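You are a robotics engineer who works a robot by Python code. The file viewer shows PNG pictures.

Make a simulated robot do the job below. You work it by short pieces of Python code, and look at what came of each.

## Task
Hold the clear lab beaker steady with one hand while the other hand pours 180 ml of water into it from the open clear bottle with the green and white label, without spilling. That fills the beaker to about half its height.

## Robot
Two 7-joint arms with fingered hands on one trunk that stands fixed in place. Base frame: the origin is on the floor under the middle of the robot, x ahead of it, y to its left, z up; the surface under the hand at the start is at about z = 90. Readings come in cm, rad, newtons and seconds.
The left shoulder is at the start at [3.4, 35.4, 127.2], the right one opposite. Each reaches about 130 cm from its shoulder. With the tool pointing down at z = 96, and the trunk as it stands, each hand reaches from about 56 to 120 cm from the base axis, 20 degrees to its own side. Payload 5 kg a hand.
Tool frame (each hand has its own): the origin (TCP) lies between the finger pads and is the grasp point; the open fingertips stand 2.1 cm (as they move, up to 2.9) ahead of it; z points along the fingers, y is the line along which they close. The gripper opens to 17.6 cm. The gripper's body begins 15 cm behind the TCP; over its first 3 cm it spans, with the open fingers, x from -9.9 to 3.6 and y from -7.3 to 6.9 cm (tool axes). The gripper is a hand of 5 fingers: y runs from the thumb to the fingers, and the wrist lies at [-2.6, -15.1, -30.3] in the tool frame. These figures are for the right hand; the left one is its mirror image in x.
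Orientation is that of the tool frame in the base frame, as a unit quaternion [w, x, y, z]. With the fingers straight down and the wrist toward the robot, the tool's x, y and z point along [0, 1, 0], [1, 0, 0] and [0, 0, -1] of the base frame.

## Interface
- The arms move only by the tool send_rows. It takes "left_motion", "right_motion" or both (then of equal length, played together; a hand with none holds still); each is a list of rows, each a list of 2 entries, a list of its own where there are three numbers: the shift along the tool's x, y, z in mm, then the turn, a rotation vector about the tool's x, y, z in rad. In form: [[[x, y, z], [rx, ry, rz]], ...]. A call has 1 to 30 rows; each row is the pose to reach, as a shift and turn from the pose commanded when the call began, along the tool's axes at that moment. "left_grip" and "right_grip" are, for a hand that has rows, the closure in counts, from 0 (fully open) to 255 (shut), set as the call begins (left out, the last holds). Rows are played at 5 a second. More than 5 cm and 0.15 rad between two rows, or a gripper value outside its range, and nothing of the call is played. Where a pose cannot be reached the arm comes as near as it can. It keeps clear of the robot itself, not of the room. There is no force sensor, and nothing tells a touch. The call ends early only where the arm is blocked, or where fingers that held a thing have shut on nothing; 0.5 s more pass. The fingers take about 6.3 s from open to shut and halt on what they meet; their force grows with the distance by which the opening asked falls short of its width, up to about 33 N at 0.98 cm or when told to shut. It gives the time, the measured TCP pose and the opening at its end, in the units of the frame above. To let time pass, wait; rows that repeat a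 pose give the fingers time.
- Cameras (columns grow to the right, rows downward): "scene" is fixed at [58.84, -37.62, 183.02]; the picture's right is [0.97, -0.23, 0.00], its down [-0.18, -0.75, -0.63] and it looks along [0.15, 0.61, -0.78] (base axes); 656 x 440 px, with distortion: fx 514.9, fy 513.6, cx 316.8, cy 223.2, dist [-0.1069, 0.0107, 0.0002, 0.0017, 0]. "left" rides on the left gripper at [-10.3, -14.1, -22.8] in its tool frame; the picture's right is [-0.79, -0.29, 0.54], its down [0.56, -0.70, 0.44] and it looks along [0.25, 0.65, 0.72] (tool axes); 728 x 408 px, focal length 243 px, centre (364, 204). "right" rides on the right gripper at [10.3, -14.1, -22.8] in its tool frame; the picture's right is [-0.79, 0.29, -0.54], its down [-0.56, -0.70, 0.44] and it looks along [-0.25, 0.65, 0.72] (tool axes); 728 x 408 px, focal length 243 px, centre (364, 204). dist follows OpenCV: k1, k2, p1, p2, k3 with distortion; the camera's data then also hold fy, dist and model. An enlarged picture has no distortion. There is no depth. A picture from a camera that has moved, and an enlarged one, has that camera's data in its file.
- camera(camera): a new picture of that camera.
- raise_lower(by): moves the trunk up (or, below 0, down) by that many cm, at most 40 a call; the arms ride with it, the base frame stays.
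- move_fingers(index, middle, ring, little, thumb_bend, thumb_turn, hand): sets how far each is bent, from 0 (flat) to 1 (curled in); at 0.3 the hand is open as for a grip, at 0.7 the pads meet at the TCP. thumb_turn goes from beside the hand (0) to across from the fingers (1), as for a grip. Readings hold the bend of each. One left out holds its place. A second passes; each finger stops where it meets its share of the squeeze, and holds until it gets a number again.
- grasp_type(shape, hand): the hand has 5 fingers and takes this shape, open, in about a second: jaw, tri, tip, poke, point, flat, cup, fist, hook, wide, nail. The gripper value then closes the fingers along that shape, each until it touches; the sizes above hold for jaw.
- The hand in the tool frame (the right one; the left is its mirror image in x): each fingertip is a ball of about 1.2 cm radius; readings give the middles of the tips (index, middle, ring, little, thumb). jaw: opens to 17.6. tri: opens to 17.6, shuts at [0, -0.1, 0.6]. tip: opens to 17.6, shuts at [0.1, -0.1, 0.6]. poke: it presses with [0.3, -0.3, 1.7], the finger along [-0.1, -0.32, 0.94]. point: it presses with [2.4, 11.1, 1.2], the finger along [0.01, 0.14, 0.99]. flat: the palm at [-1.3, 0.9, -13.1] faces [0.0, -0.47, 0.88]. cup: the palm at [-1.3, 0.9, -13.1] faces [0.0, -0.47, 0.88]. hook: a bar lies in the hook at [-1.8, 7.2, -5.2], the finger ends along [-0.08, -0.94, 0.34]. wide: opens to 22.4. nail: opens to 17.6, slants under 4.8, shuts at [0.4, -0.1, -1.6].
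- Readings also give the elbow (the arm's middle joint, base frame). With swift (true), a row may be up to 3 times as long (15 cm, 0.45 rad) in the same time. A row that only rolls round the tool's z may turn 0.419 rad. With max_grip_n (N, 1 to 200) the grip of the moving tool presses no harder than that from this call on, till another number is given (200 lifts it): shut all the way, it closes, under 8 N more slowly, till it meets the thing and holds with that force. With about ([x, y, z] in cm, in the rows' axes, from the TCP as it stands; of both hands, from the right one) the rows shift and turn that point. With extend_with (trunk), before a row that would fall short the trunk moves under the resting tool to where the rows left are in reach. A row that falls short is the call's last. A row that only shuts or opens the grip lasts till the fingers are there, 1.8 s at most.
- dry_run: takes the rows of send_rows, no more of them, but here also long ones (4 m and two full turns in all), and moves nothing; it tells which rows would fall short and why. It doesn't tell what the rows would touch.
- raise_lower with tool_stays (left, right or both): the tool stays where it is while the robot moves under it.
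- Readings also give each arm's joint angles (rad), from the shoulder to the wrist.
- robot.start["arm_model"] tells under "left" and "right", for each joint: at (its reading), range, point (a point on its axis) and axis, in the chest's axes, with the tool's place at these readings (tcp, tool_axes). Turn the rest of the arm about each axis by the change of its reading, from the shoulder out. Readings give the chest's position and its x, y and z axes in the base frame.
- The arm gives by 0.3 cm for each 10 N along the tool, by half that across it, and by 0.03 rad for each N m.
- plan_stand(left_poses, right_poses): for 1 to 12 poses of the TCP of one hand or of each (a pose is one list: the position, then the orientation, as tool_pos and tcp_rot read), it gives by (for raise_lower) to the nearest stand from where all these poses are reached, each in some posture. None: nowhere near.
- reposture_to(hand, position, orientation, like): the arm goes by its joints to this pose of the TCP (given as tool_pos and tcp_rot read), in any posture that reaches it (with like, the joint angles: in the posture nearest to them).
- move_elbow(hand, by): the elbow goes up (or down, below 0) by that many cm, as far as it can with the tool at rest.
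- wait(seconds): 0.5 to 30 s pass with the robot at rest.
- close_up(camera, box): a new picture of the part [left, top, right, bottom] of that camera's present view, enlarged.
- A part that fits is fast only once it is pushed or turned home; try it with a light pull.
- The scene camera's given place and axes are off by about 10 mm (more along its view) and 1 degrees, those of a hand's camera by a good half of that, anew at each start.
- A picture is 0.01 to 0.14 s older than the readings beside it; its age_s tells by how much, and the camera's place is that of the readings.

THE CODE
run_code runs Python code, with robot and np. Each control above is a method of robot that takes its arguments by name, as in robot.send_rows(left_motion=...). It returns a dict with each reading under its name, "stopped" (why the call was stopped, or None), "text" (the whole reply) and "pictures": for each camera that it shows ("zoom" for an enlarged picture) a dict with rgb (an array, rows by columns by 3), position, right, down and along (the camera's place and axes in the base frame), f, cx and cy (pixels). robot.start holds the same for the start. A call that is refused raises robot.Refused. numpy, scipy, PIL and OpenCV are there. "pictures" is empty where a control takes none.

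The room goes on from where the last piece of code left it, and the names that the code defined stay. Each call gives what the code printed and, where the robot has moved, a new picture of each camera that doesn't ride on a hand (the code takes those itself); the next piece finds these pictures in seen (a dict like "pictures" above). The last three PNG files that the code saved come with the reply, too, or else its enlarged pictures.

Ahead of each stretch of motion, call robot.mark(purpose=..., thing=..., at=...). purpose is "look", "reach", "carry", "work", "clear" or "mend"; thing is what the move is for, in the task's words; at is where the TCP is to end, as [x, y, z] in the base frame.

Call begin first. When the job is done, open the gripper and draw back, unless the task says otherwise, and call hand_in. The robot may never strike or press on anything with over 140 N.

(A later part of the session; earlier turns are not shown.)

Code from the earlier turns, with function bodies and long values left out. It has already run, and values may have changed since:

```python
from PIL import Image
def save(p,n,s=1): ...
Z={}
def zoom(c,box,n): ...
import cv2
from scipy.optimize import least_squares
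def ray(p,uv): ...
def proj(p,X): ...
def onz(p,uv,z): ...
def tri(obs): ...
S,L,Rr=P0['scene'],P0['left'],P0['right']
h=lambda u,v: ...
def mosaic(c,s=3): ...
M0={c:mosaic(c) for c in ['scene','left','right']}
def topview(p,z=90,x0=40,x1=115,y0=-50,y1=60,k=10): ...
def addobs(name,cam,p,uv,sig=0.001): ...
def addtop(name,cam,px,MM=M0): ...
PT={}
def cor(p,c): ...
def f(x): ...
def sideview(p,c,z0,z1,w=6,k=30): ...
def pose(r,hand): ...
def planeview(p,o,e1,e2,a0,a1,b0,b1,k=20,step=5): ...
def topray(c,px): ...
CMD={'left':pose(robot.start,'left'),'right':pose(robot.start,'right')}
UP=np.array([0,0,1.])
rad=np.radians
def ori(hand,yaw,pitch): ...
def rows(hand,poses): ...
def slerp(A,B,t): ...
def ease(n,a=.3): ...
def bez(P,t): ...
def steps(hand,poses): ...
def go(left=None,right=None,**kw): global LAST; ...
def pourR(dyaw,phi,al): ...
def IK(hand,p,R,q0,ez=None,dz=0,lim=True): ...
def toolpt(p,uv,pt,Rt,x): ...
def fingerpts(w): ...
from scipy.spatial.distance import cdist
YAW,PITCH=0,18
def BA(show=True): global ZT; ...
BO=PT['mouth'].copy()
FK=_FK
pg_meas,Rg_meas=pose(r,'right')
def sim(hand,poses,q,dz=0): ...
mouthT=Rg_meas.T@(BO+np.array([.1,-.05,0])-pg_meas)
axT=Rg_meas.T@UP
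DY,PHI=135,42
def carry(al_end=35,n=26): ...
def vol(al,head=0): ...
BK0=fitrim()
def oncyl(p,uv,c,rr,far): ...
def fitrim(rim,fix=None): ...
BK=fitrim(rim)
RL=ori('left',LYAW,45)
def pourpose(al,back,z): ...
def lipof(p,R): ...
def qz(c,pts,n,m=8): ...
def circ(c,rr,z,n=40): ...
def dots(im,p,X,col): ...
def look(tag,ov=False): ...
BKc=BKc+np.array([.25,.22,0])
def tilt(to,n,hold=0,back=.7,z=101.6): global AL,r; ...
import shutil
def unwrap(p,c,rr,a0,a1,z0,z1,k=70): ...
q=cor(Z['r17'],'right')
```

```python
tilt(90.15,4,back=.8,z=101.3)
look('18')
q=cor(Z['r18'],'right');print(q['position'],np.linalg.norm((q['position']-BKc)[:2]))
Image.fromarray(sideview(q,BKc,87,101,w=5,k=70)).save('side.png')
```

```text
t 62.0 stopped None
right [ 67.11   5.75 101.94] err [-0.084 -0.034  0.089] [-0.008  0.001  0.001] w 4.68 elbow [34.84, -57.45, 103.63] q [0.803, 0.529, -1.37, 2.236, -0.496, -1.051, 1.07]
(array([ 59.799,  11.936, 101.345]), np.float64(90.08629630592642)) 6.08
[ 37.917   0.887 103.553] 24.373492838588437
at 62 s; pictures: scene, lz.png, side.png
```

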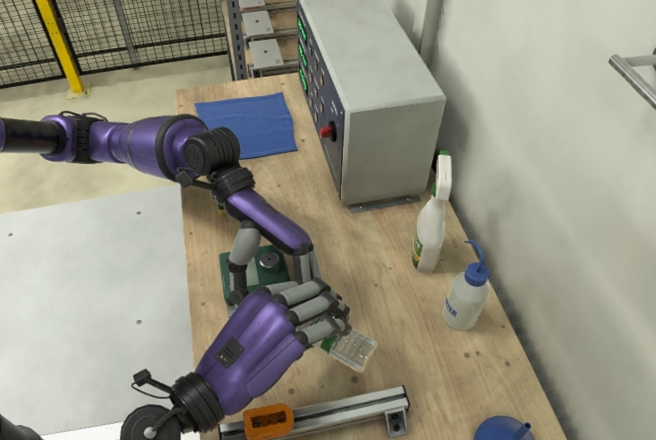

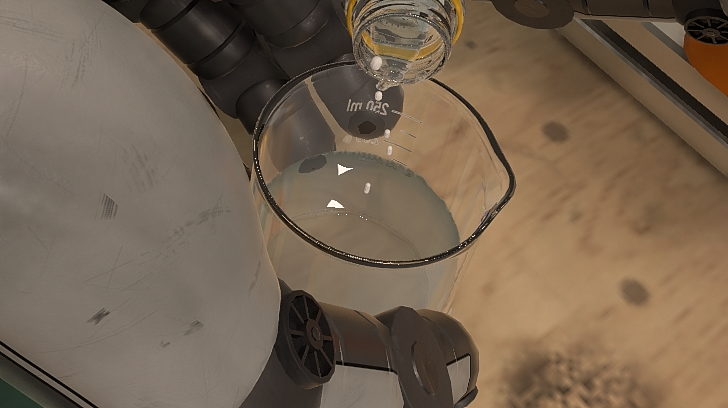

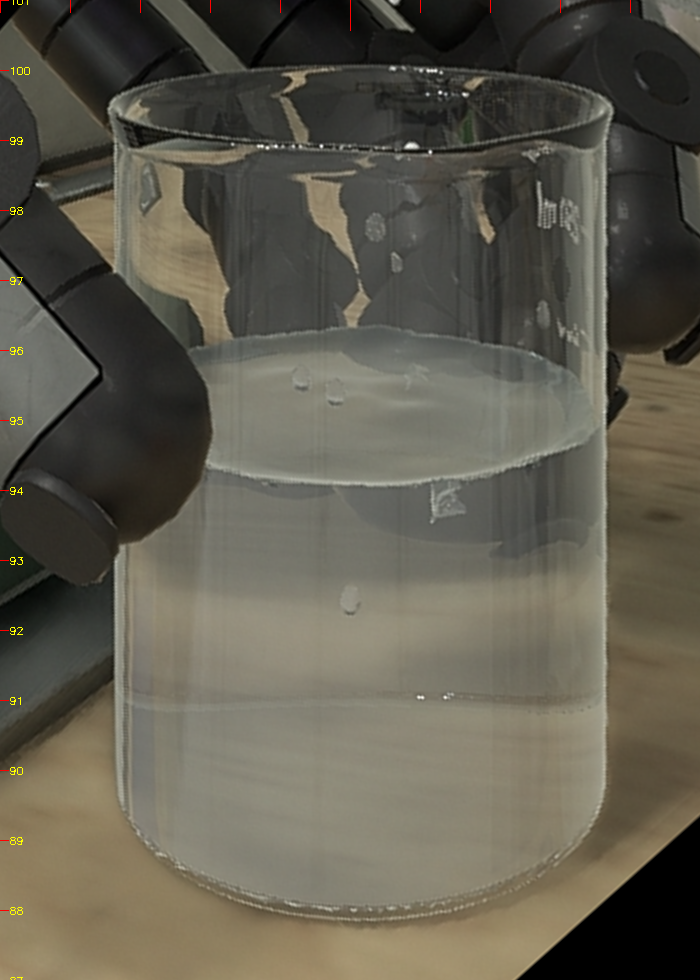

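```python
look('19')
q=cor(Z['r19'],'right');print(q['position'],np.linalg.norm((q['position']-BKc)[:2]))
Image.fromarray(sideview(q,BKc,87,101,w=5,k=70)).save('side.png')
```

```text
[ 37.926   0.867 103.573] 24.37440193101503
at 66 s; pictures: lz.png, side.png
```

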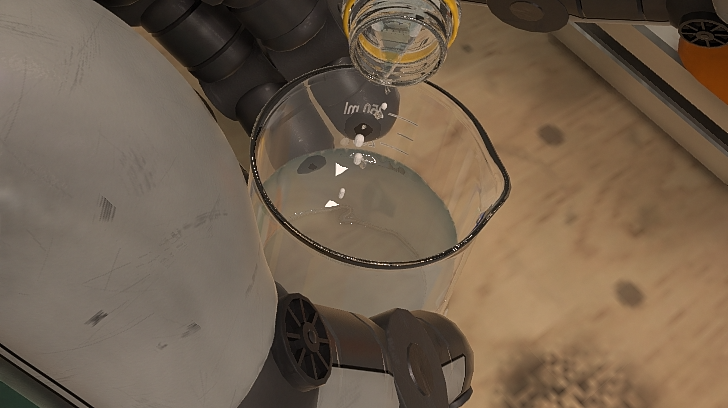

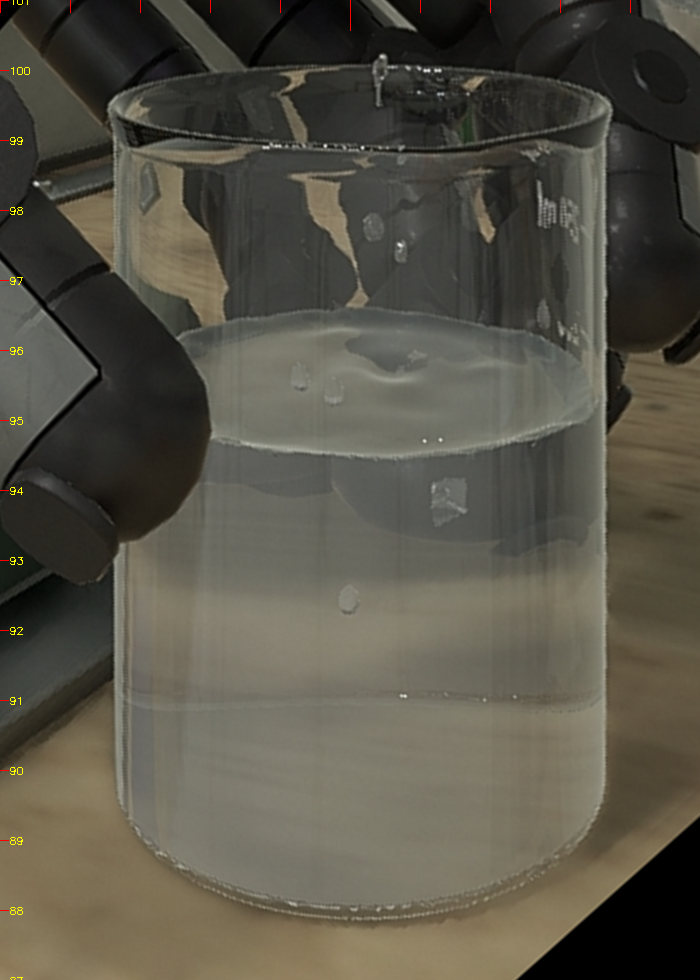

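```python
pp=[pourpose(a,.8,z) for a,z in[(89,101.3),(87,101.4),(84,101.6),(80.5,102),(77,102.6),(73.5,103.2),(70,103.9),(67.5,104.4),(66,104.7)]]
robot.mark(purpose='work',thing='stop pouring from the bottle',at=pp[-1][0].tolist())
r=go(right=pp)
look('20')
q=cor(Z['r20'],'right');print(q['position'],np.linalg.norm((q['position']-BKc)[:2]))
Image.fromarray(sideview(q,BKc,86,102,w=5,k=60)).save('side.png')
P20=robot.camera(camera='right')['pictures']['right'];save(P20,'right.png',2)
```

```text
t 68.2 stopped None
right [ 66.82   6.29 101.33] err [0.054 0.071 0.033] [-0.002  0.001 -0.001] w 4.68 elbow [32.42, -58.97, 102.85] q [0.749, 0.56, -1.246, 2.234, -0.291, -0.962, 1.328]
[ 38.96   -0.157 109.944] 23.998707110079902
at 68 s; pictures: scene, lz.png, side.png, right.png
```

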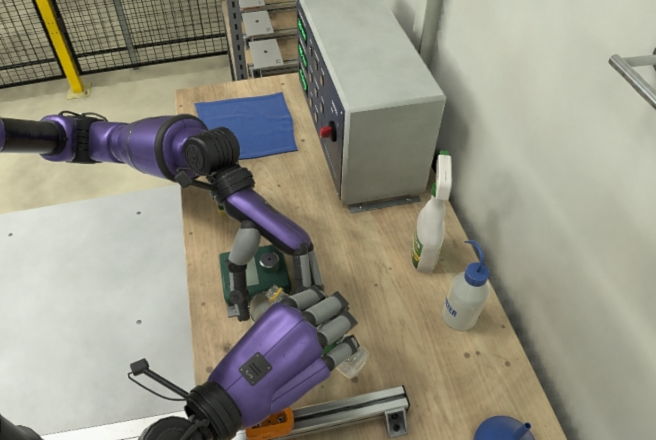

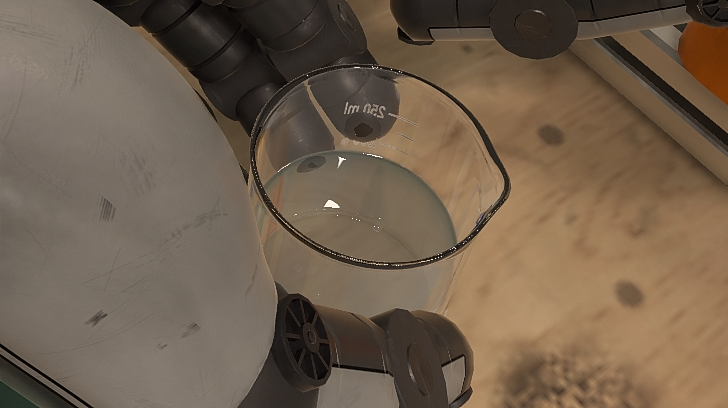

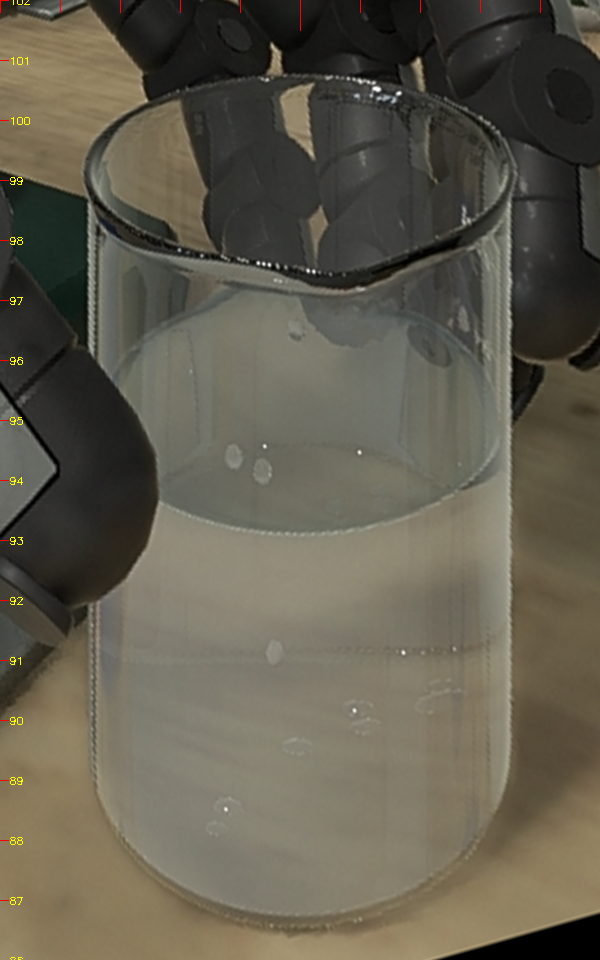

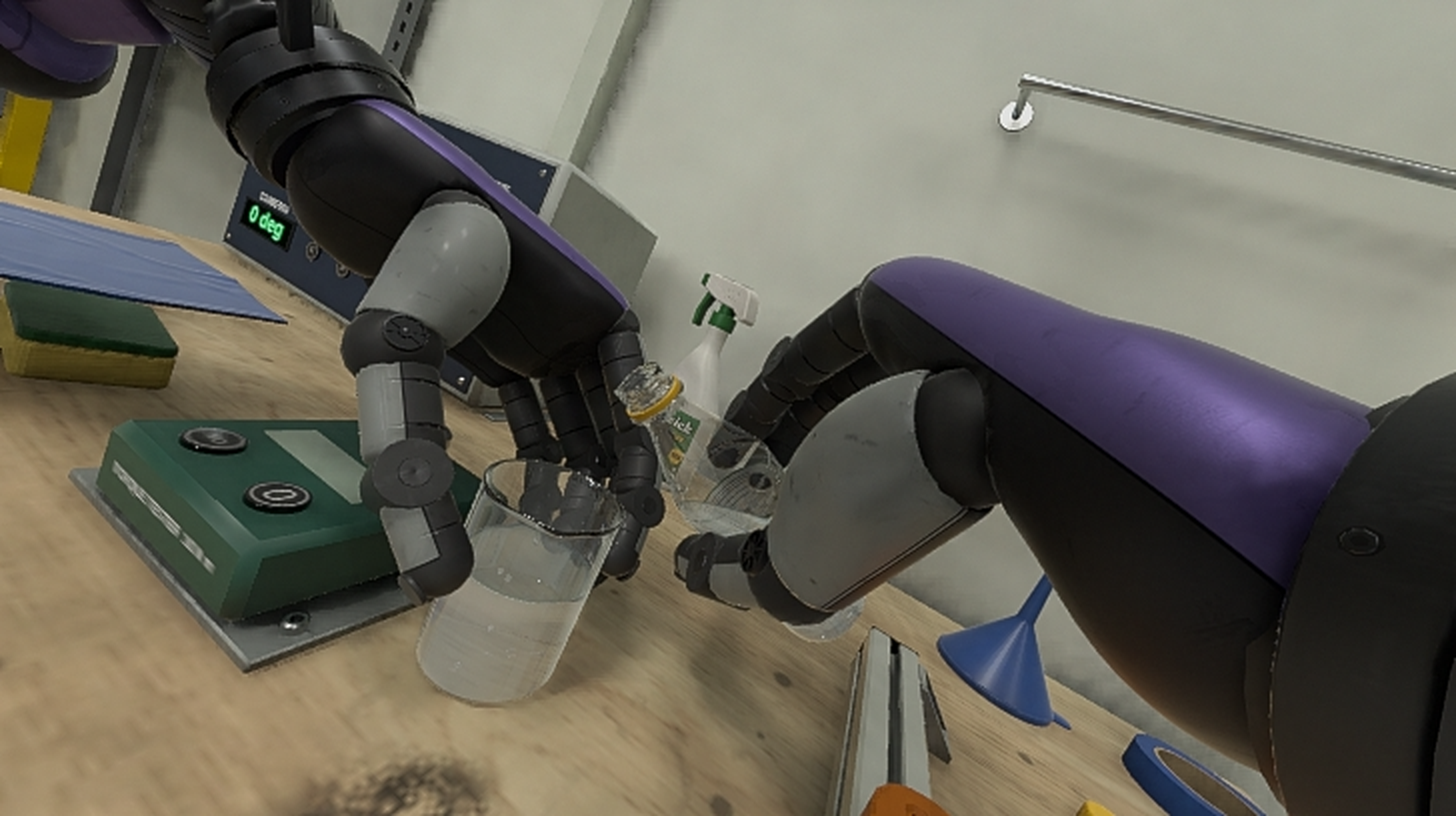

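```python
FP=np.array([[PT['ftip'][0]+r_*np.cos(a),PT['ftip'][1]+r_*np.sin(a),z] for z in np.linspace(90,102.3,26) for r_ in[np.interp(z,[90,90.6,97.2,102.3],[5.6,5.6,.95,.6])] for a in np.linspace(0,6.28,24)])
YR=18;RR=ori('right',YR,PITCH);BN=np.array([97.6,-6.5,0])
PD=BN+BO[2]*UP-RR@mouthT;print(PD,pg_meas,[round(cdist(PD+fingerpts(w)@RR.T,FP).min()-1.4,1) for w in(10,9,8,5)])
n=30;rp=[];lp=[];p0=CMD['right'][0];PA=PD+2.5*UP
for i,t in enumerate(ease(n,.25)):
    s=np.clip(t/.6,0,1);al=66*(1-s)**1.4;u=np.clip((t-.15)/.7,0,1);u=u*u*(3-2*u)*.5+.5*u;yaw=87+(YR-87)*u
    rp.append((bez([p0,[74,3,111],[94,-5,115],PA],t),pourR(yaw+90-PHI,PHI,al)))
l0=CMD['left'][0]
lp=[(l0,RL)]*9+[(bez([l0,l0-9*RL[:,2],l0-17*RL[:,2]+4*UP],t),RL) for t in ease(21,.4)]
print(steps('right',rp))
def segd(a,b,P):
    t=np.clip((P-a)@(b-a)/((b-a)@(b-a)),0,1);return np.linalg.norm(a+t[:,None]*(b-a)-P,axis=1).min()
SL=np.array([[x,y,97.1] for x in np.linspace(52,61,5) for y in(-5.7,-8,-10.5)])
for (p,R),(q,e,w) in list(zip(rp+[(PD,RR)]*10,sim('right',rp+[(PD,RR)]*10,r['right_joint angles'])))[1::2]:print(p.round(1),'el',e.round(1),'wr',w.round(1),'bottom',(p+R@(mouthT-21.1*axT)).round(1),q[4:],round(segd(e,w,SL),1),round(segd(e,w,circ(BKc,3.6,99.4)),1))
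print(robot.dry_run(left_motion=rows('left',lp),right_motion=rows('right',rp))['text'])
```

```text
[ 98.613  -6.159 101.71 ] [ 99.36  -8.71 101.7 ] [np.float64(0.9), np.float64(1.1), np.float64(1.3), np.float64(1.9)]
(np.float64(1.766471268945727), 0.10953343008259399)
[ 67.1   6.1 101.8] el [ 32.9 -59.2 103.3] wr [ 41.4 -14.9 113.4] bottom [74.2 -1.9 97.1] [-0.252 -0.95   1.351] 19.9 32.4
[ 68.3   5.5 103.1] el [ 33.2 -60.2 104.3] wr [ 43.6 -16.4 115. ] bottom [74.9 -1.9 97.2] [-0.141 -0.91   1.413] 20.7 33.3
[ 70.3   4.7 104.9] el [ 33.5 -61.5 105.8] wr [ 47.  -18.8 117. ] bottom [76.1 -2.  97.3] [ 0.017 -0.841  1.495] 22.1 34.8
[ 72.9   3.6 106.7] el [ 33.5 -61.2 105.5] wr [ 49.5 -19.9 118.5] bottom [77.2 -2.2 97.6] [ 0.107 -0.853  1.603] 23.5 35.8
[ 75.8   2.4 108.2] el [ 33.1 -59.3 103.6] wr [ 50.9 -19.7 119.4] bottom [78.4 -2.5 98. ] [ 0.106 -0.926  1.732] 24.2 35.9
[ 78.9   1.1 109.4] el [ 32.6 -56.1 100.9] wr [ 51.6 -18.5 119.8] bottom [80.  -2.6 98.4] [ 0.034 -1.022  1.865] 23.9 34.9
[ 82.1  -0.1 110.2] el [ 32.  -51.7  98.1] wr [ 52.2 -16.2 119.7] bottom [82.1 -2.5 98.8] [-0.091 -1.121  1.993] 22.4 32.9
[ 85.2  -1.4 110.6] el [ 31.6 -46.6  96. ] wr [ 53.2 -12.9 119.2] bottom [84.7 -2.5 99.1] [-0.251 -1.209  2.11 ] 20.0 30.1
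[ 88.3  -2.5 110.6] el [ 32.1 -41.6  95.2] wr [ 54.7  -8.9 118.8] bottom [87.6 -3.1 99. ] [-0.419 -1.296  2.198] 17.3 26.8
[ 91.2  -3.6 110.1] el [ 33.2 -37.3  95.6] wr [ 57.   -4.9 118.4] bottom [90.4 -4.1 98.6] [-0.563 -1.375  2.262] 14.8 23.6
[ 93.8  -4.6 109.2] el [ 34.3 -34.   96.4] wr [ 59.7  -1.6 117.5] bottom [93.  -4.9 97.7] [-0.668 -1.425  2.33 ] 12.8 20.9
[ 96.   -5.3 107.8] el [ 35.  -32.2  97.1] wr [ 62.2   0.  116. ] bottom [95.2 -5.6 96.2] [-0.722 -1.434  2.388] 11.3 18.9
[ 97.5  -5.9 106.1] el [ 35.1 -32.5  97.2] wr [ 63.8  -0.5 114.4] bottom [96.7 -6.1 94.6] [-0.72  -1.394  2.417] 10.6 18.1
[ 98.4  -6.1 104.7] el [ 35.1 -32.6  97.2] wr [ 64.6  -0.7 113. ] bottom [97.6 -6.4 93.2] [-0.723 -1.369  2.441] 9.9 17.3
[ 98.6  -6.2 104.2] el [ 35.1 -32.7  97.2] wr [ 64.8  -0.8 112.5] bottom [97.8 -6.4 92.7] [-0.725 -1.36   2.45 ] 9.6 17.0
[ 98.6  -6.2 101.7] el [ 34.4 -32.9  96.6] wr [ 64.8  -0.8 110. ] bottom [97.8 -6.4 90.2] [-0.742 -1.335  2.487] 8.1 15.1
[ 98.6  -6.2 101.7] el [ 34.4 -32.9  96.6] wr [ 64.8  -0.8 110. ] bottom [97.8 -6.4 90.2] [-0.742 -1.335  2.487] 8.1 15.1
[ 98.6  -6.2 101.7] el [ 34.4 -32.9  96.6] wr [ 64.8  -0.8 110. ] bottom [97.8 -6.4 90.2] [-0.742 -1.335  2.487] 8.1 15.1
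[ 98.6  -6.2 101.7] el [ 34.4 -32.9  96.6] wr [ 64.8  -0.8 110. ] bottom [97.8 -6.4 90.2] [-0.742 -1.335  2.487] 8.1 15.1
[ 98.6  -6.2 101.7] el [ 34.4 -32.9  96.6] wr [ 64.8  -0.8 110. ] bottom [97.8 -6.4 90.2] [-0.742 -1.335  2.487] 8.1 15.1
every row is in reach
left fingertips at the last pose, as now bent (base frame): [[66.9, 20.7, 112.6], [67.9, 22.5, 110.6], [68.3, 25.1, 109.0], [69.9, 28.1, 108.6], [59.1, 24.8, 112.0]]
right fingertips at the last pose, as now bent (base frame): [[100.6, -9.0, 105.0], [99.8, -9.6, 102.2], [98.3, -10.0, 99.7], [95.6, -10.6, 97.8], [97.9, -2.1, 104.3]]
at 68 s; pictures: scene
```

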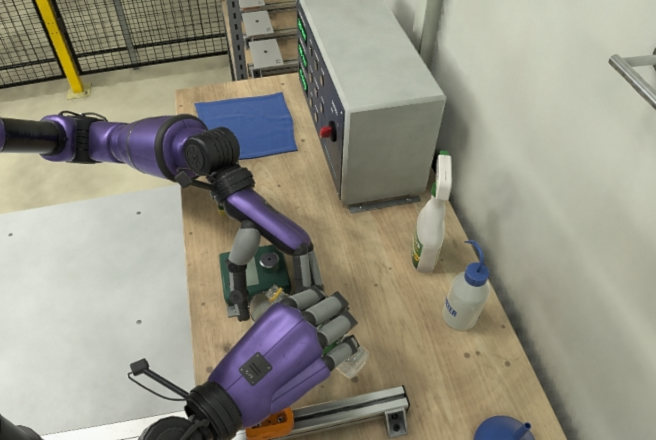

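```python
J=FK('right',[0.986,-0.016,-1.026,1.365,-0.595,-1.798,2.71],r=robot.start)[2];print('at touch',segd(J[3][0],J[5][0],SL))
q0=np.array(r['right_joint angles']);a,B,J=FK('right',q0)
for up in(8,12,16):
    q1,e,el=IK('right',a,B,q0,J[3][0][2]+up);o=sim('right',rp+[(PD,RR)]*15,q1)
    print(up,el,q1)
    for i in(14,22,29,44):q,e,w=o[i];print('   ',e.round(1),q[4:],round(segd(e,w,SL),1),round(segd(e,w,circ(BKc,3.6,99.4)),1))
```

```text
at touch 7.612147841653685
8 [ 38.489 -60.502 110.947] [ 0.993  0.601 -1.502  2.234 -0.339 -1.032  1.581]
    [ 37.1 -55.8 105.3] [-0.132 -1.208  2.342] 22.5 31.6
    [ 40.8 -39.6 103.1] [-0.497 -1.585  2.576] 15.3 19.8
    [ 40.7 -39.  102.8] [-0.516 -1.5    2.647] 12.5 17.0
    [ 40.  -39.  102.1] [-0.534 -1.477  2.68 ] 10.6 15.1
12 [ 40.887 -60.531 114.945] [ 1.112  0.602 -1.625  2.234 -0.353 -1.067  1.694]
    [ 39.3 -57.8 109.5] [-0.113 -1.222  2.467] 22.7 31.6
    [ 43.2 -41.8 106.6] [-0.398 -1.634  2.678] 16.7 19.8
    [ 42.6 -40.7 105.5] [-0.434 -1.54   2.725] 13.5 17.0
    [ 40.8 -39.7 103.1] [-0.503 -1.494  2.709] 11.0 15.1
16 [ 43.032 -60.102 118.942] [ 1.226  0.591 -1.745  2.234 -0.362 -1.103  1.803]
    [ 41.2 -59.1 113.7] [-0.094 -1.234  2.581] 22.8 31.6
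    [ 44.8 -43.  109.3] [-0.327 -1.662  2.75 ] 17.6 19.8
    [ 43.2 -41.2 106.4] [-0.409 -1.551  2.75 ] 13.7 17.0
    [ 40.9 -39.8 103.2] [-0.499 -1.495  2.712] 11.0 15.1
at 68 s; pictures: none, as the robot has not moved
```

```python
robot.mark(purpose='carry',thing='open clear bottle with the green and white label',at=PD.tolist())
r=robot.move_elbow(hand='right',by=10);LAST=r;print(r['stopped'],r['right_elbow'],pose(r,'right')[0]-CMD['right'][0])
d=robot.dry_run(left_motion=rows('left',lp),right_motion=rows('right',rp))['text'];print(d[:60])
if d.startswith('every') and r['right_elbow'][2]>109:
    r=go(left=lp,right=rp,left_grip=95);print(r['chest position'])
    zoom('scene',[410,290,590,440],'s21');zoom('right',[290,160,430,280],'r21')
    P21=robot.camera(camera='left')['pictures']['left'];save(P21,'left.png',2)
```

```text
None [39.02, -60.8, 111.98] [0.094 0.081 0.033]
every row is in reach
left fingertips at the last pose, as n
t 76.2 stopped None
left [ 63.59  23.4  112.47] err [-0.047  0.052  0.199] [-0.001 -0.003  0.   ] w 11.11 elbow [23.37, 73.37, 110.12] q [0.604, 0.888, -0.326, 2.059, 1.571, -1.211, 0.611]
right [ 98.43  -6.06 104.22] err [-0.183  0.099  0.01 ] [-0.006 -0.     0.002] w 4.66 elbow [41.31, -40.41, 103.88] q [0.876, 0.161, -1.086, 1.536, -0.494, -1.517, 2.69]
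[2.63, -0.07, 135.31]
s21 (444, 656, 3) {'position': array([ 58.84, -37.62, 183.02]), 'right': array([ 0.972, -0.234,  0.   ]), 'down': array([-0.182, -0.754, -0.631]), 'along': array([ 0.148,  0.613, -0.776]), 'f': 1416.3, 'cx': -195.5, 'cy': -185.2, 'age_s': 0.133}
r21 (408, 728, 3) {'position': array([ 76.56,   1.62, 121.1 ]), 'right': array([-0.631, -0.513, -0.581]), 'down': array([ 0.019,  0.74 , -0.673]), 'along': array([ 0.775, -0.436, -0.457]), 'f': 824.7, 'cx': 377.6, 'cy': 149.6, 'age_s': 0.118}
at 76 s; pictures: scene, s21.png, r21.png, left.png
```

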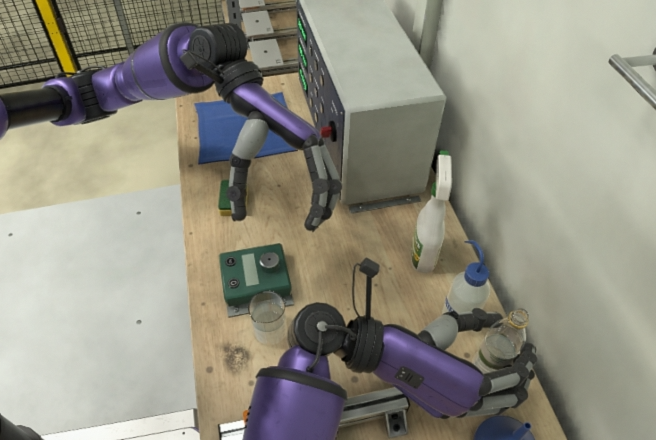

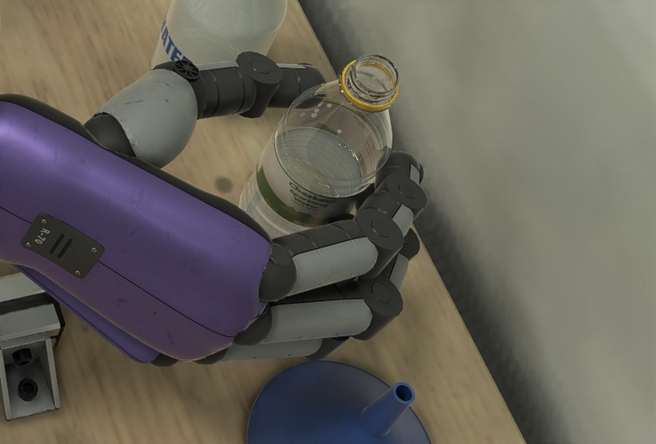

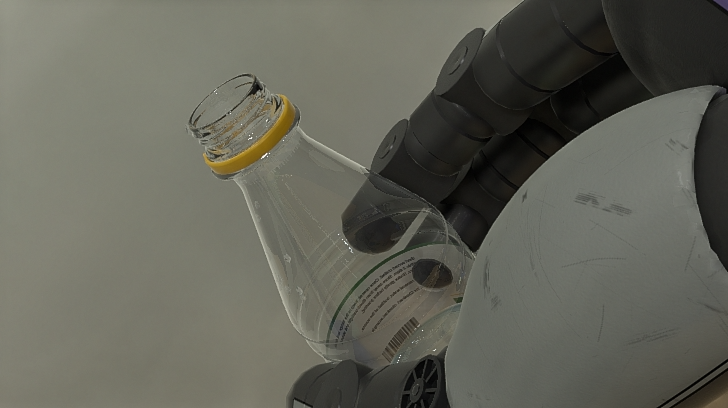

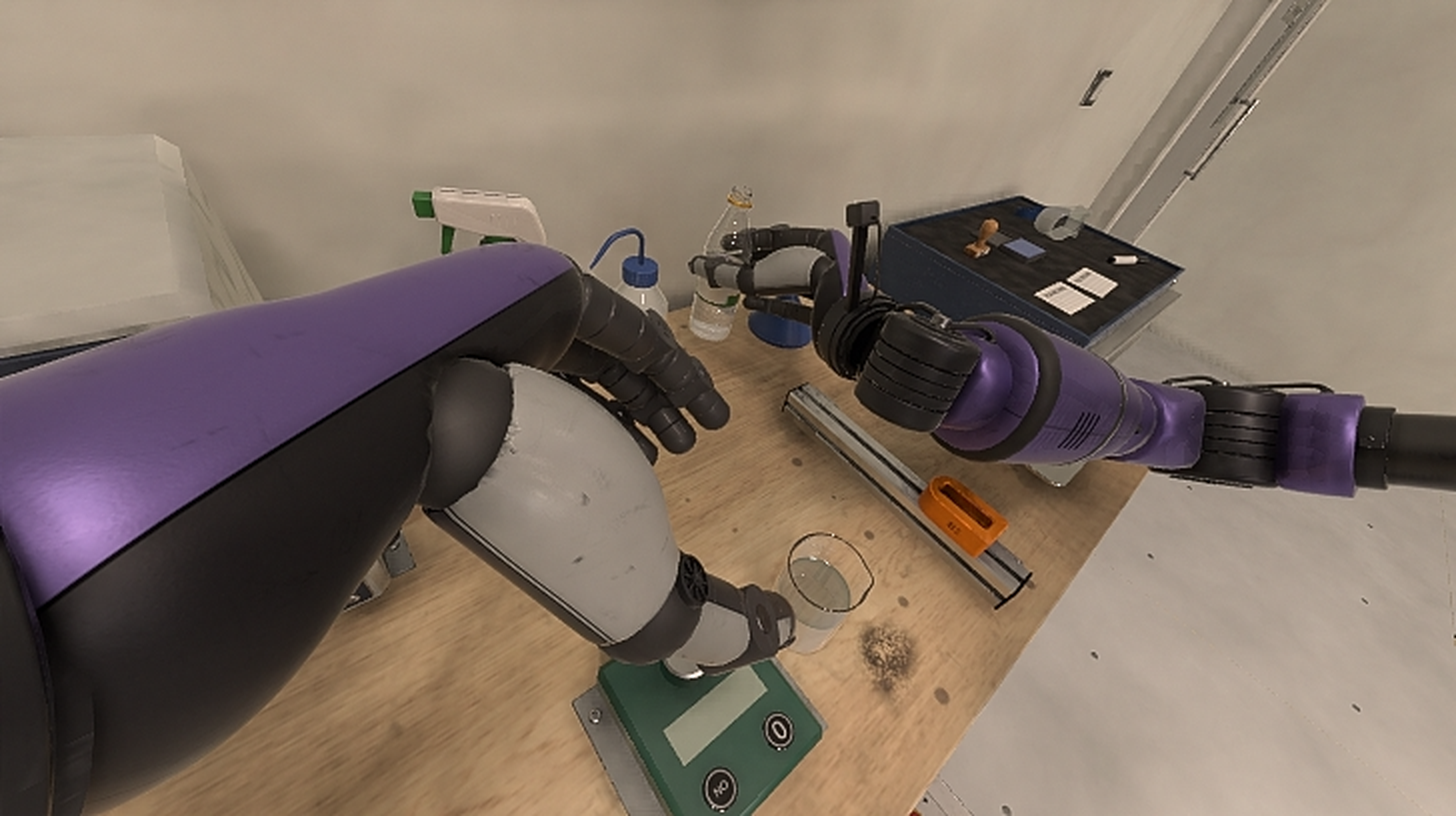

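```python
PE=PD-.15*UP
r=go(right=[(PA+(PE-PA)*t,RR) for t in(.2,.5,.75,.92,1)]);print(r['chest position'])
zoom('scene',[450,295,560,400],'s22');zoom('left',[320,85,400,185],'l22')
p_,R_=pose(r,'right');c_=p_+R_@(mouthT-10*axT)
Image.fromarray(np.hstack([sideview(cor(Z[z],c),c_,84,115) for z,c in[('l22','left'),('s22','scene')]]+[sideview(cor(Z['sbo'],'scene'),BO,84,115)])).save('side.png')
```

```text
t 77.4 stopped None
right [ 98.69  -6.05 101.7 ] err [0.077 0.109 0.14 ] [-0.008 -0.005  0.002] w 4.66 elbow [40.84, -40.06, 103.13] q [0.857, 0.159, -1.101, 1.504, -0.515, -1.492, 2.728]
[2.62, -0.07, 135.3]
s22 (444, 656, 3) {'position': array([ 58.84, -37.62, 183.02]), 'right': array([ 0.972, -0.234,  0.   ]), 'down': array([-0.182, -0.754, -0.631]), 'along': array([ 0.148,  0.613, -0.776]), 'f': 2054.7, 'cx': -442.6, 'cy': -289.8, 'age_s': 0.112}
l22 (408, 728, 3) {'position': array([ 53.84,  37.02, 135.84]), 'right': array([-0.621, -0.764,  0.176]), 'down': array([-0.617,  0.338, -0.711]), 'along': array([ 0.483, -0.55 , -0.681]), 'f': 989.7, 'cx': 380.3, 'cy': 485.5, 'age_s': 0.125}
at 77 s; pictures: scene, s22.png, l22.png, side.png
```

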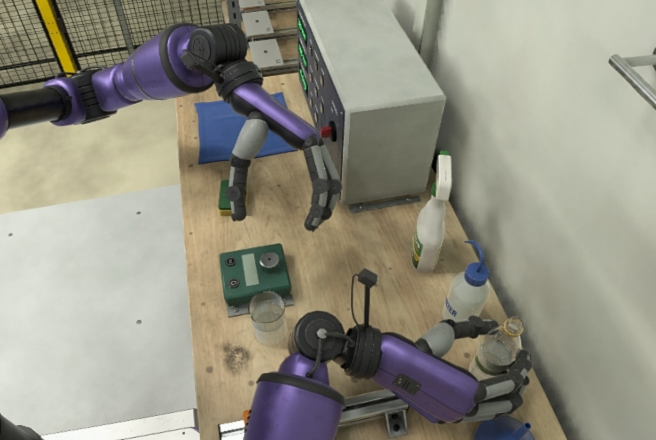

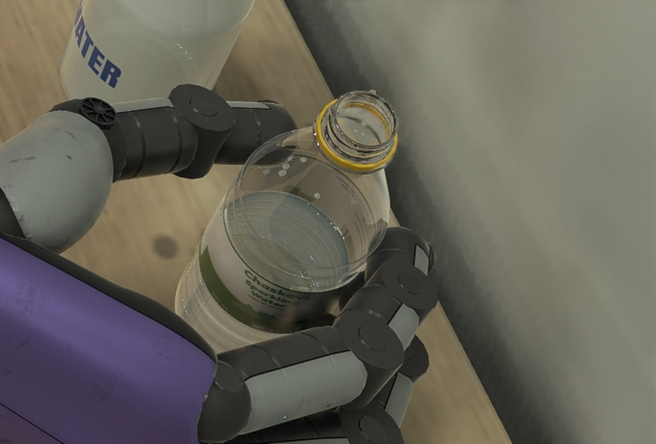

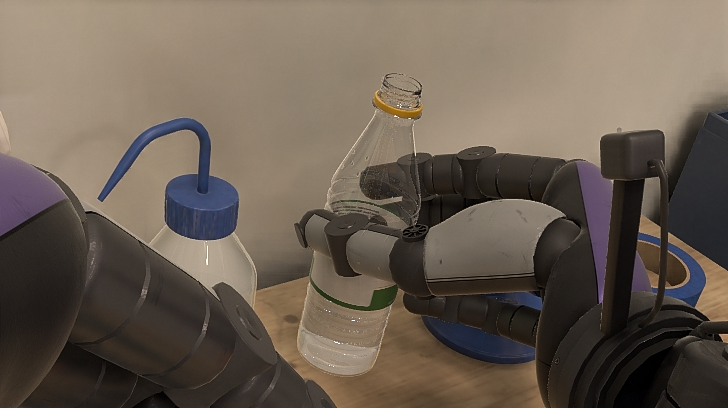

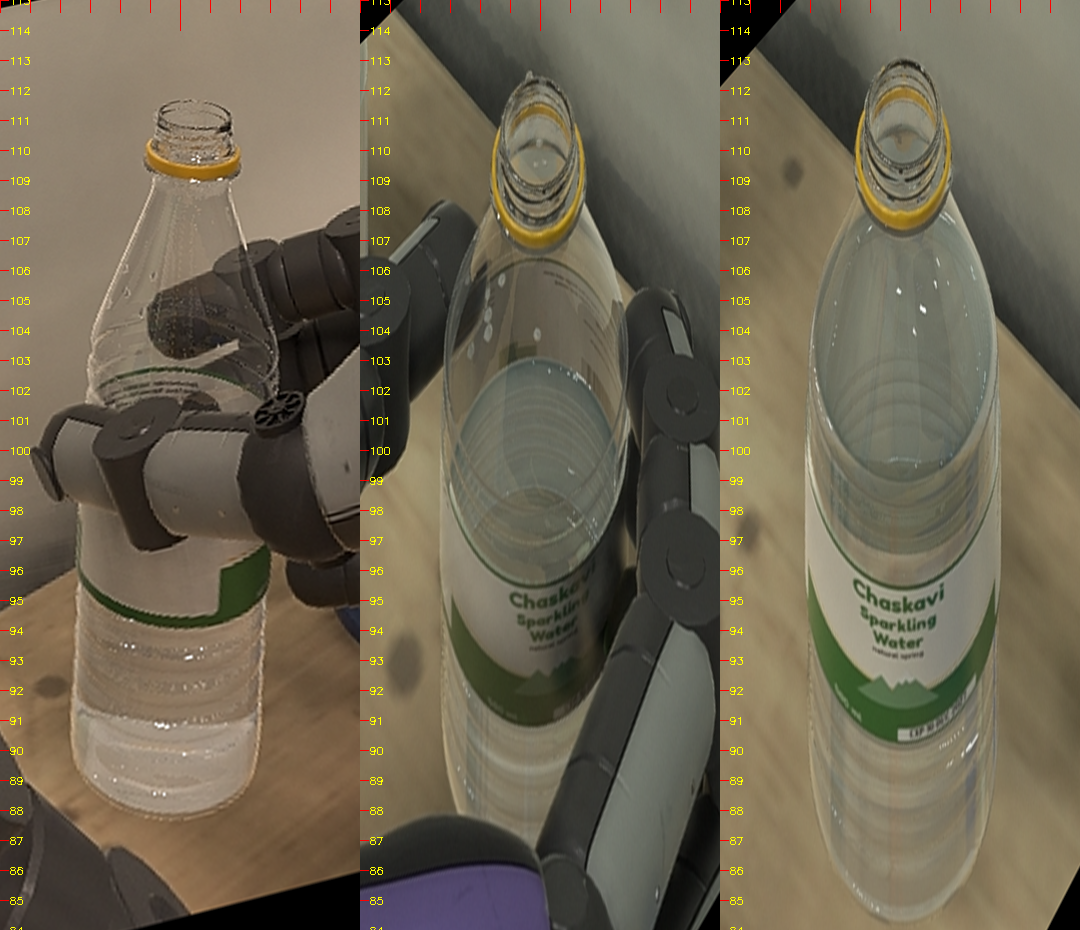

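```python
fr=np.array([np.cos(rad(YR)),np.sin(rad(YR)),0]);P1_=PE-.4*RR[:,1];PF=P1_-15*fr+13*UP
robot.mark(purpose='clear',thing='open clear bottle with the green and white label',at=PF.tolist())
op=[(PE+(P1_-PE)*t,RR) for t in(0,0,0,.1,.25,.45,.65,.85,1,1)]
RF=ori('right',YR+10,PITCH)
bp=[(bez([P1_,P1_-7*fr+3*UP,PF],t),slerp(RR,RF,max(0,(t-.45)/.55))) for t in ease(12,.4)]
for (q,e,w) in sim('right',op+bp,r['right_joint angles'])[9::3]:print(e.round(1),round(segd(e,w,SL),1),round(segd(e,w,circ(BKc,3.6,99.4)),1))
o=sim('right',op+bp,r['right_joint angles'])
d=robot.dry_run(right_motion=rows('right',op+bp))['text'];print(d[:60])
if d.startswith('every') and min(segd(e,w,SL) for q,e,w in o)>10 and min(segd(e,w,circ(BKc,3.6,99.4)) for q,e,w in o)>13:
    r=go(right=op+bp,right_grip=118)
    P23=robot.camera(camera='left')['pictures']['left'];save(P23,'left.png',2)
    zoom('scene',[225,280,315,360],'s23');zoom('left',[375,255,455,335],'l23')
```

```text
[ 40.2 -39.4 102.2] 10.2 14.4
[ 39.6 -40.7 101.7] 11.1 15.2
[ 38.6 -43.7 101.3] 14.0 19.2
[ 37.6 -49.1 102. ] 20.0 27.4
[ 37.4 -51.4 102.8] 23.6 31.9
every row is in reach
right fingertips at the last pose, as 
t 83.5 stopped None
right [ 84.1  -10.28 114.67] err [-0.123  0.134  0.11 ] [-0.005 -0.002  0.007] w 9.38 elbow [37.85, -52.01, 103.82] q [0.827, 0.4, -1.038, 2.103, -0.353, -1.653, 2.499]
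s23 (444, 656, 3) {'position': array([ 58.84, -37.62, 183.02]), 'right': array([ 0.972, -0.234,  0.   ]), 'down': array([-0.182, -0.754, -0.631]), 'along': array([ 0.148,  0.613, -0.776]), 'f': 2795.2, 'cx': 585.2, 'cy': -309.8, 'age_s': 0.112}
l23 (408, 728, 3) {'position': array([ 53.83,  37.03, 135.84]), 'right': array([-0.621, -0.763,  0.176]), 'down': array([-0.617,  0.338, -0.711]), 'along': array([ 0.483, -0.55 , -0.681]), 'f': 1237.1, 'cx': 103.9, 'cy': -260.1, 'age_s': 0.124}
at 83 s; pictures: scene, left.png, s23.png, l23.png
```

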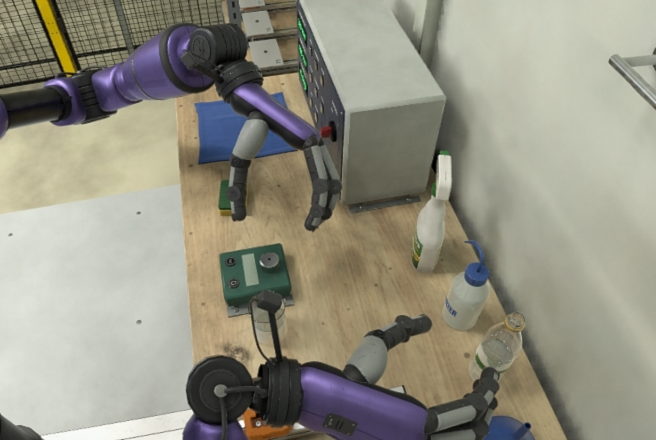

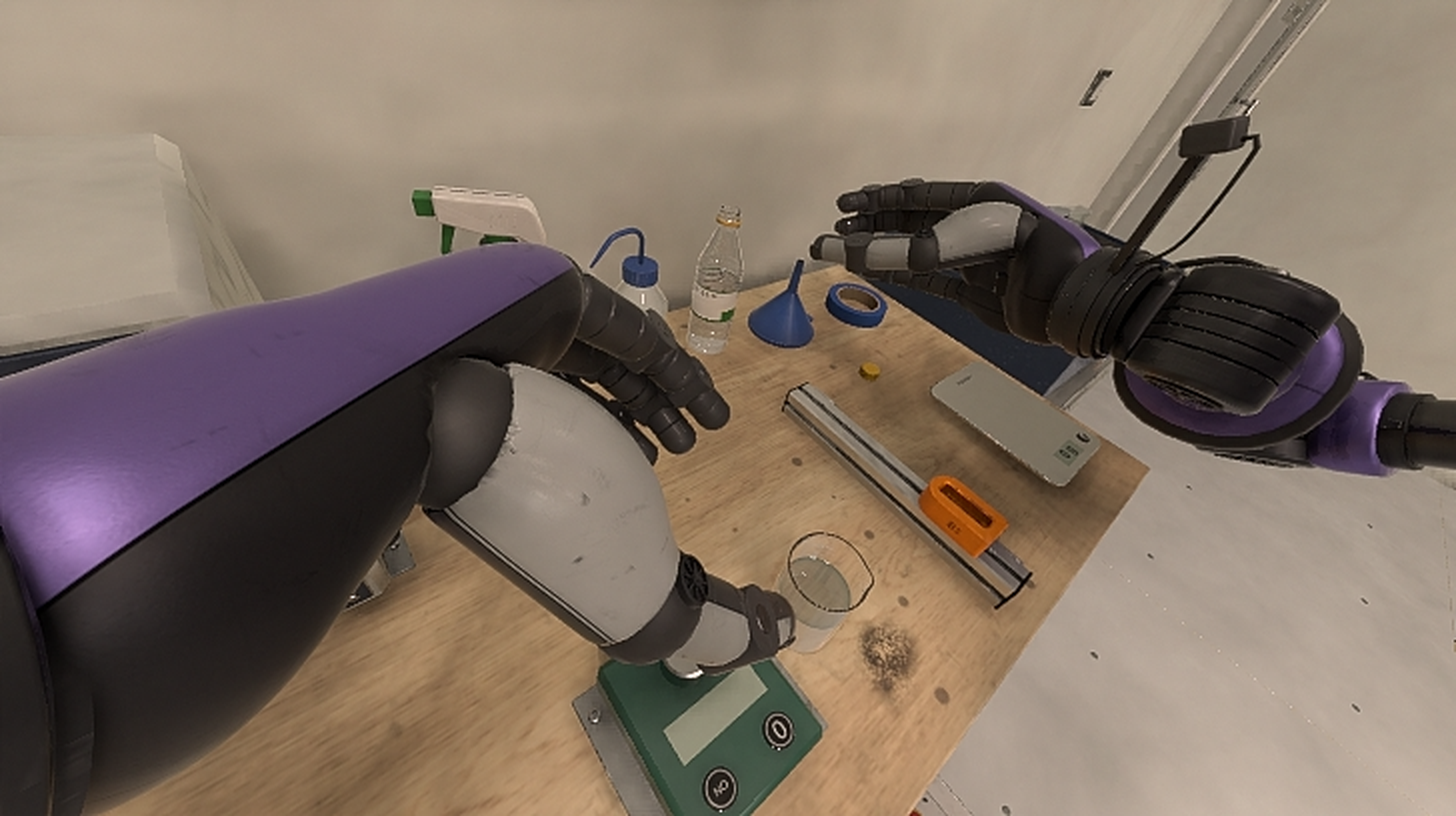

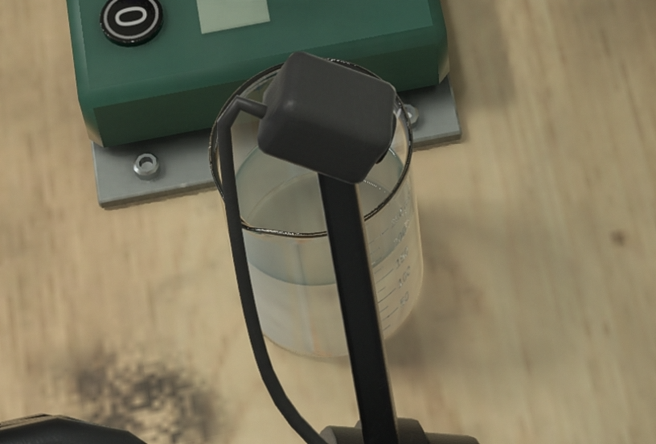

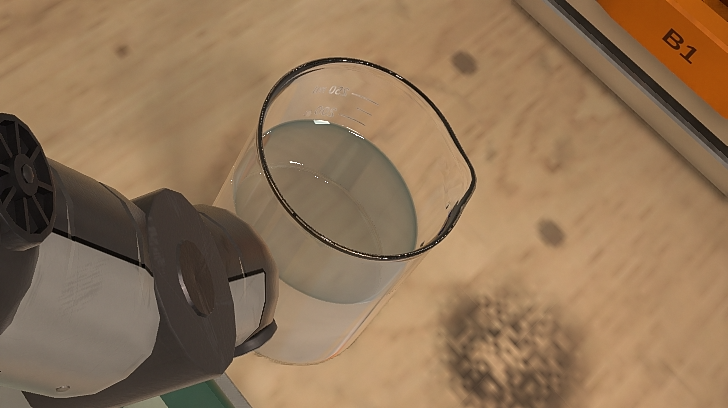

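```python
ML=mosaic('left')
a_,_=topview(cor(ML,'left'),y1=35,k=8);b_,_=topview(cor(M0['right'],'right'),y1=35,k=8)
Image.fromarray(np.hstack([b_,a_])).save('cmp.png')
q=cor(Z['l23'],'left');X=np.array([onz(q,uv,99.37) for uv in[(260,140),(272,96),(305,68),(345,60),(390,73),(430,104),(275,190),(315,235),(370,257),(420,251)]])
s=least_squares(lambda x:np.linalg.norm(X[:,:2]-x[:2],axis=1)-x[2],[59,12.5,3.45]).x;print('beaker',s,np.linalg.norm(s[:2]-BK0[:2]))
m=onz(cor(P23,'left'),h(730,209),111.15);m2=onz(cor(S,'scene'),(515,319),111.15);print('bottle',m,m2,np.linalg.norm(m2[:2]-BO[:2]))
Image.fromarray(np.hstack([unwrap(q,s,3.4,-100,-20,89.5,100),unwrap(cor(Z['s23'],'scene'),s,3.4,-100,-20,89.5,100)])).save('unw.png')
```

```text
beaker [59.055 12.648  3.459] 2.7879729525224333
bottle [ 98.234  -5.804 111.15 ] [ 97.706  -5.775 111.15 ] 2.959976415845535
at 83 s; pictures: cmp.png, unw.png
```

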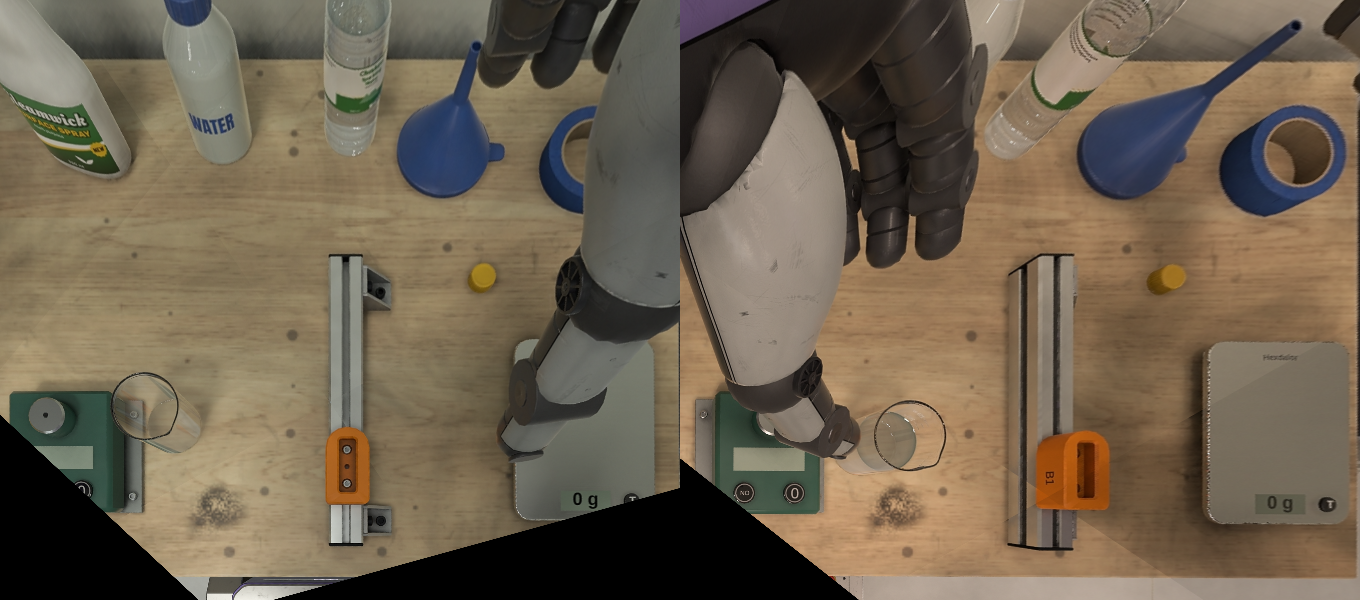

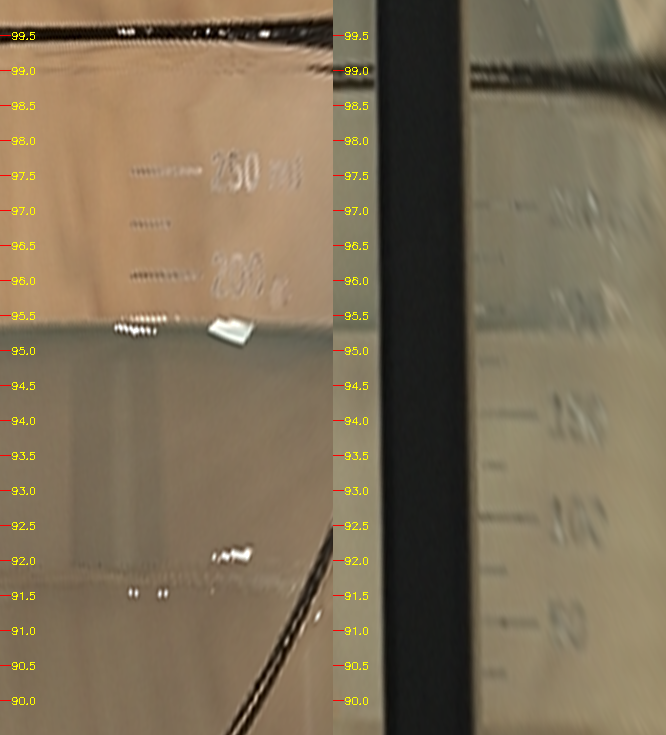

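Request:
hand_in()

```text
Handed in.
```

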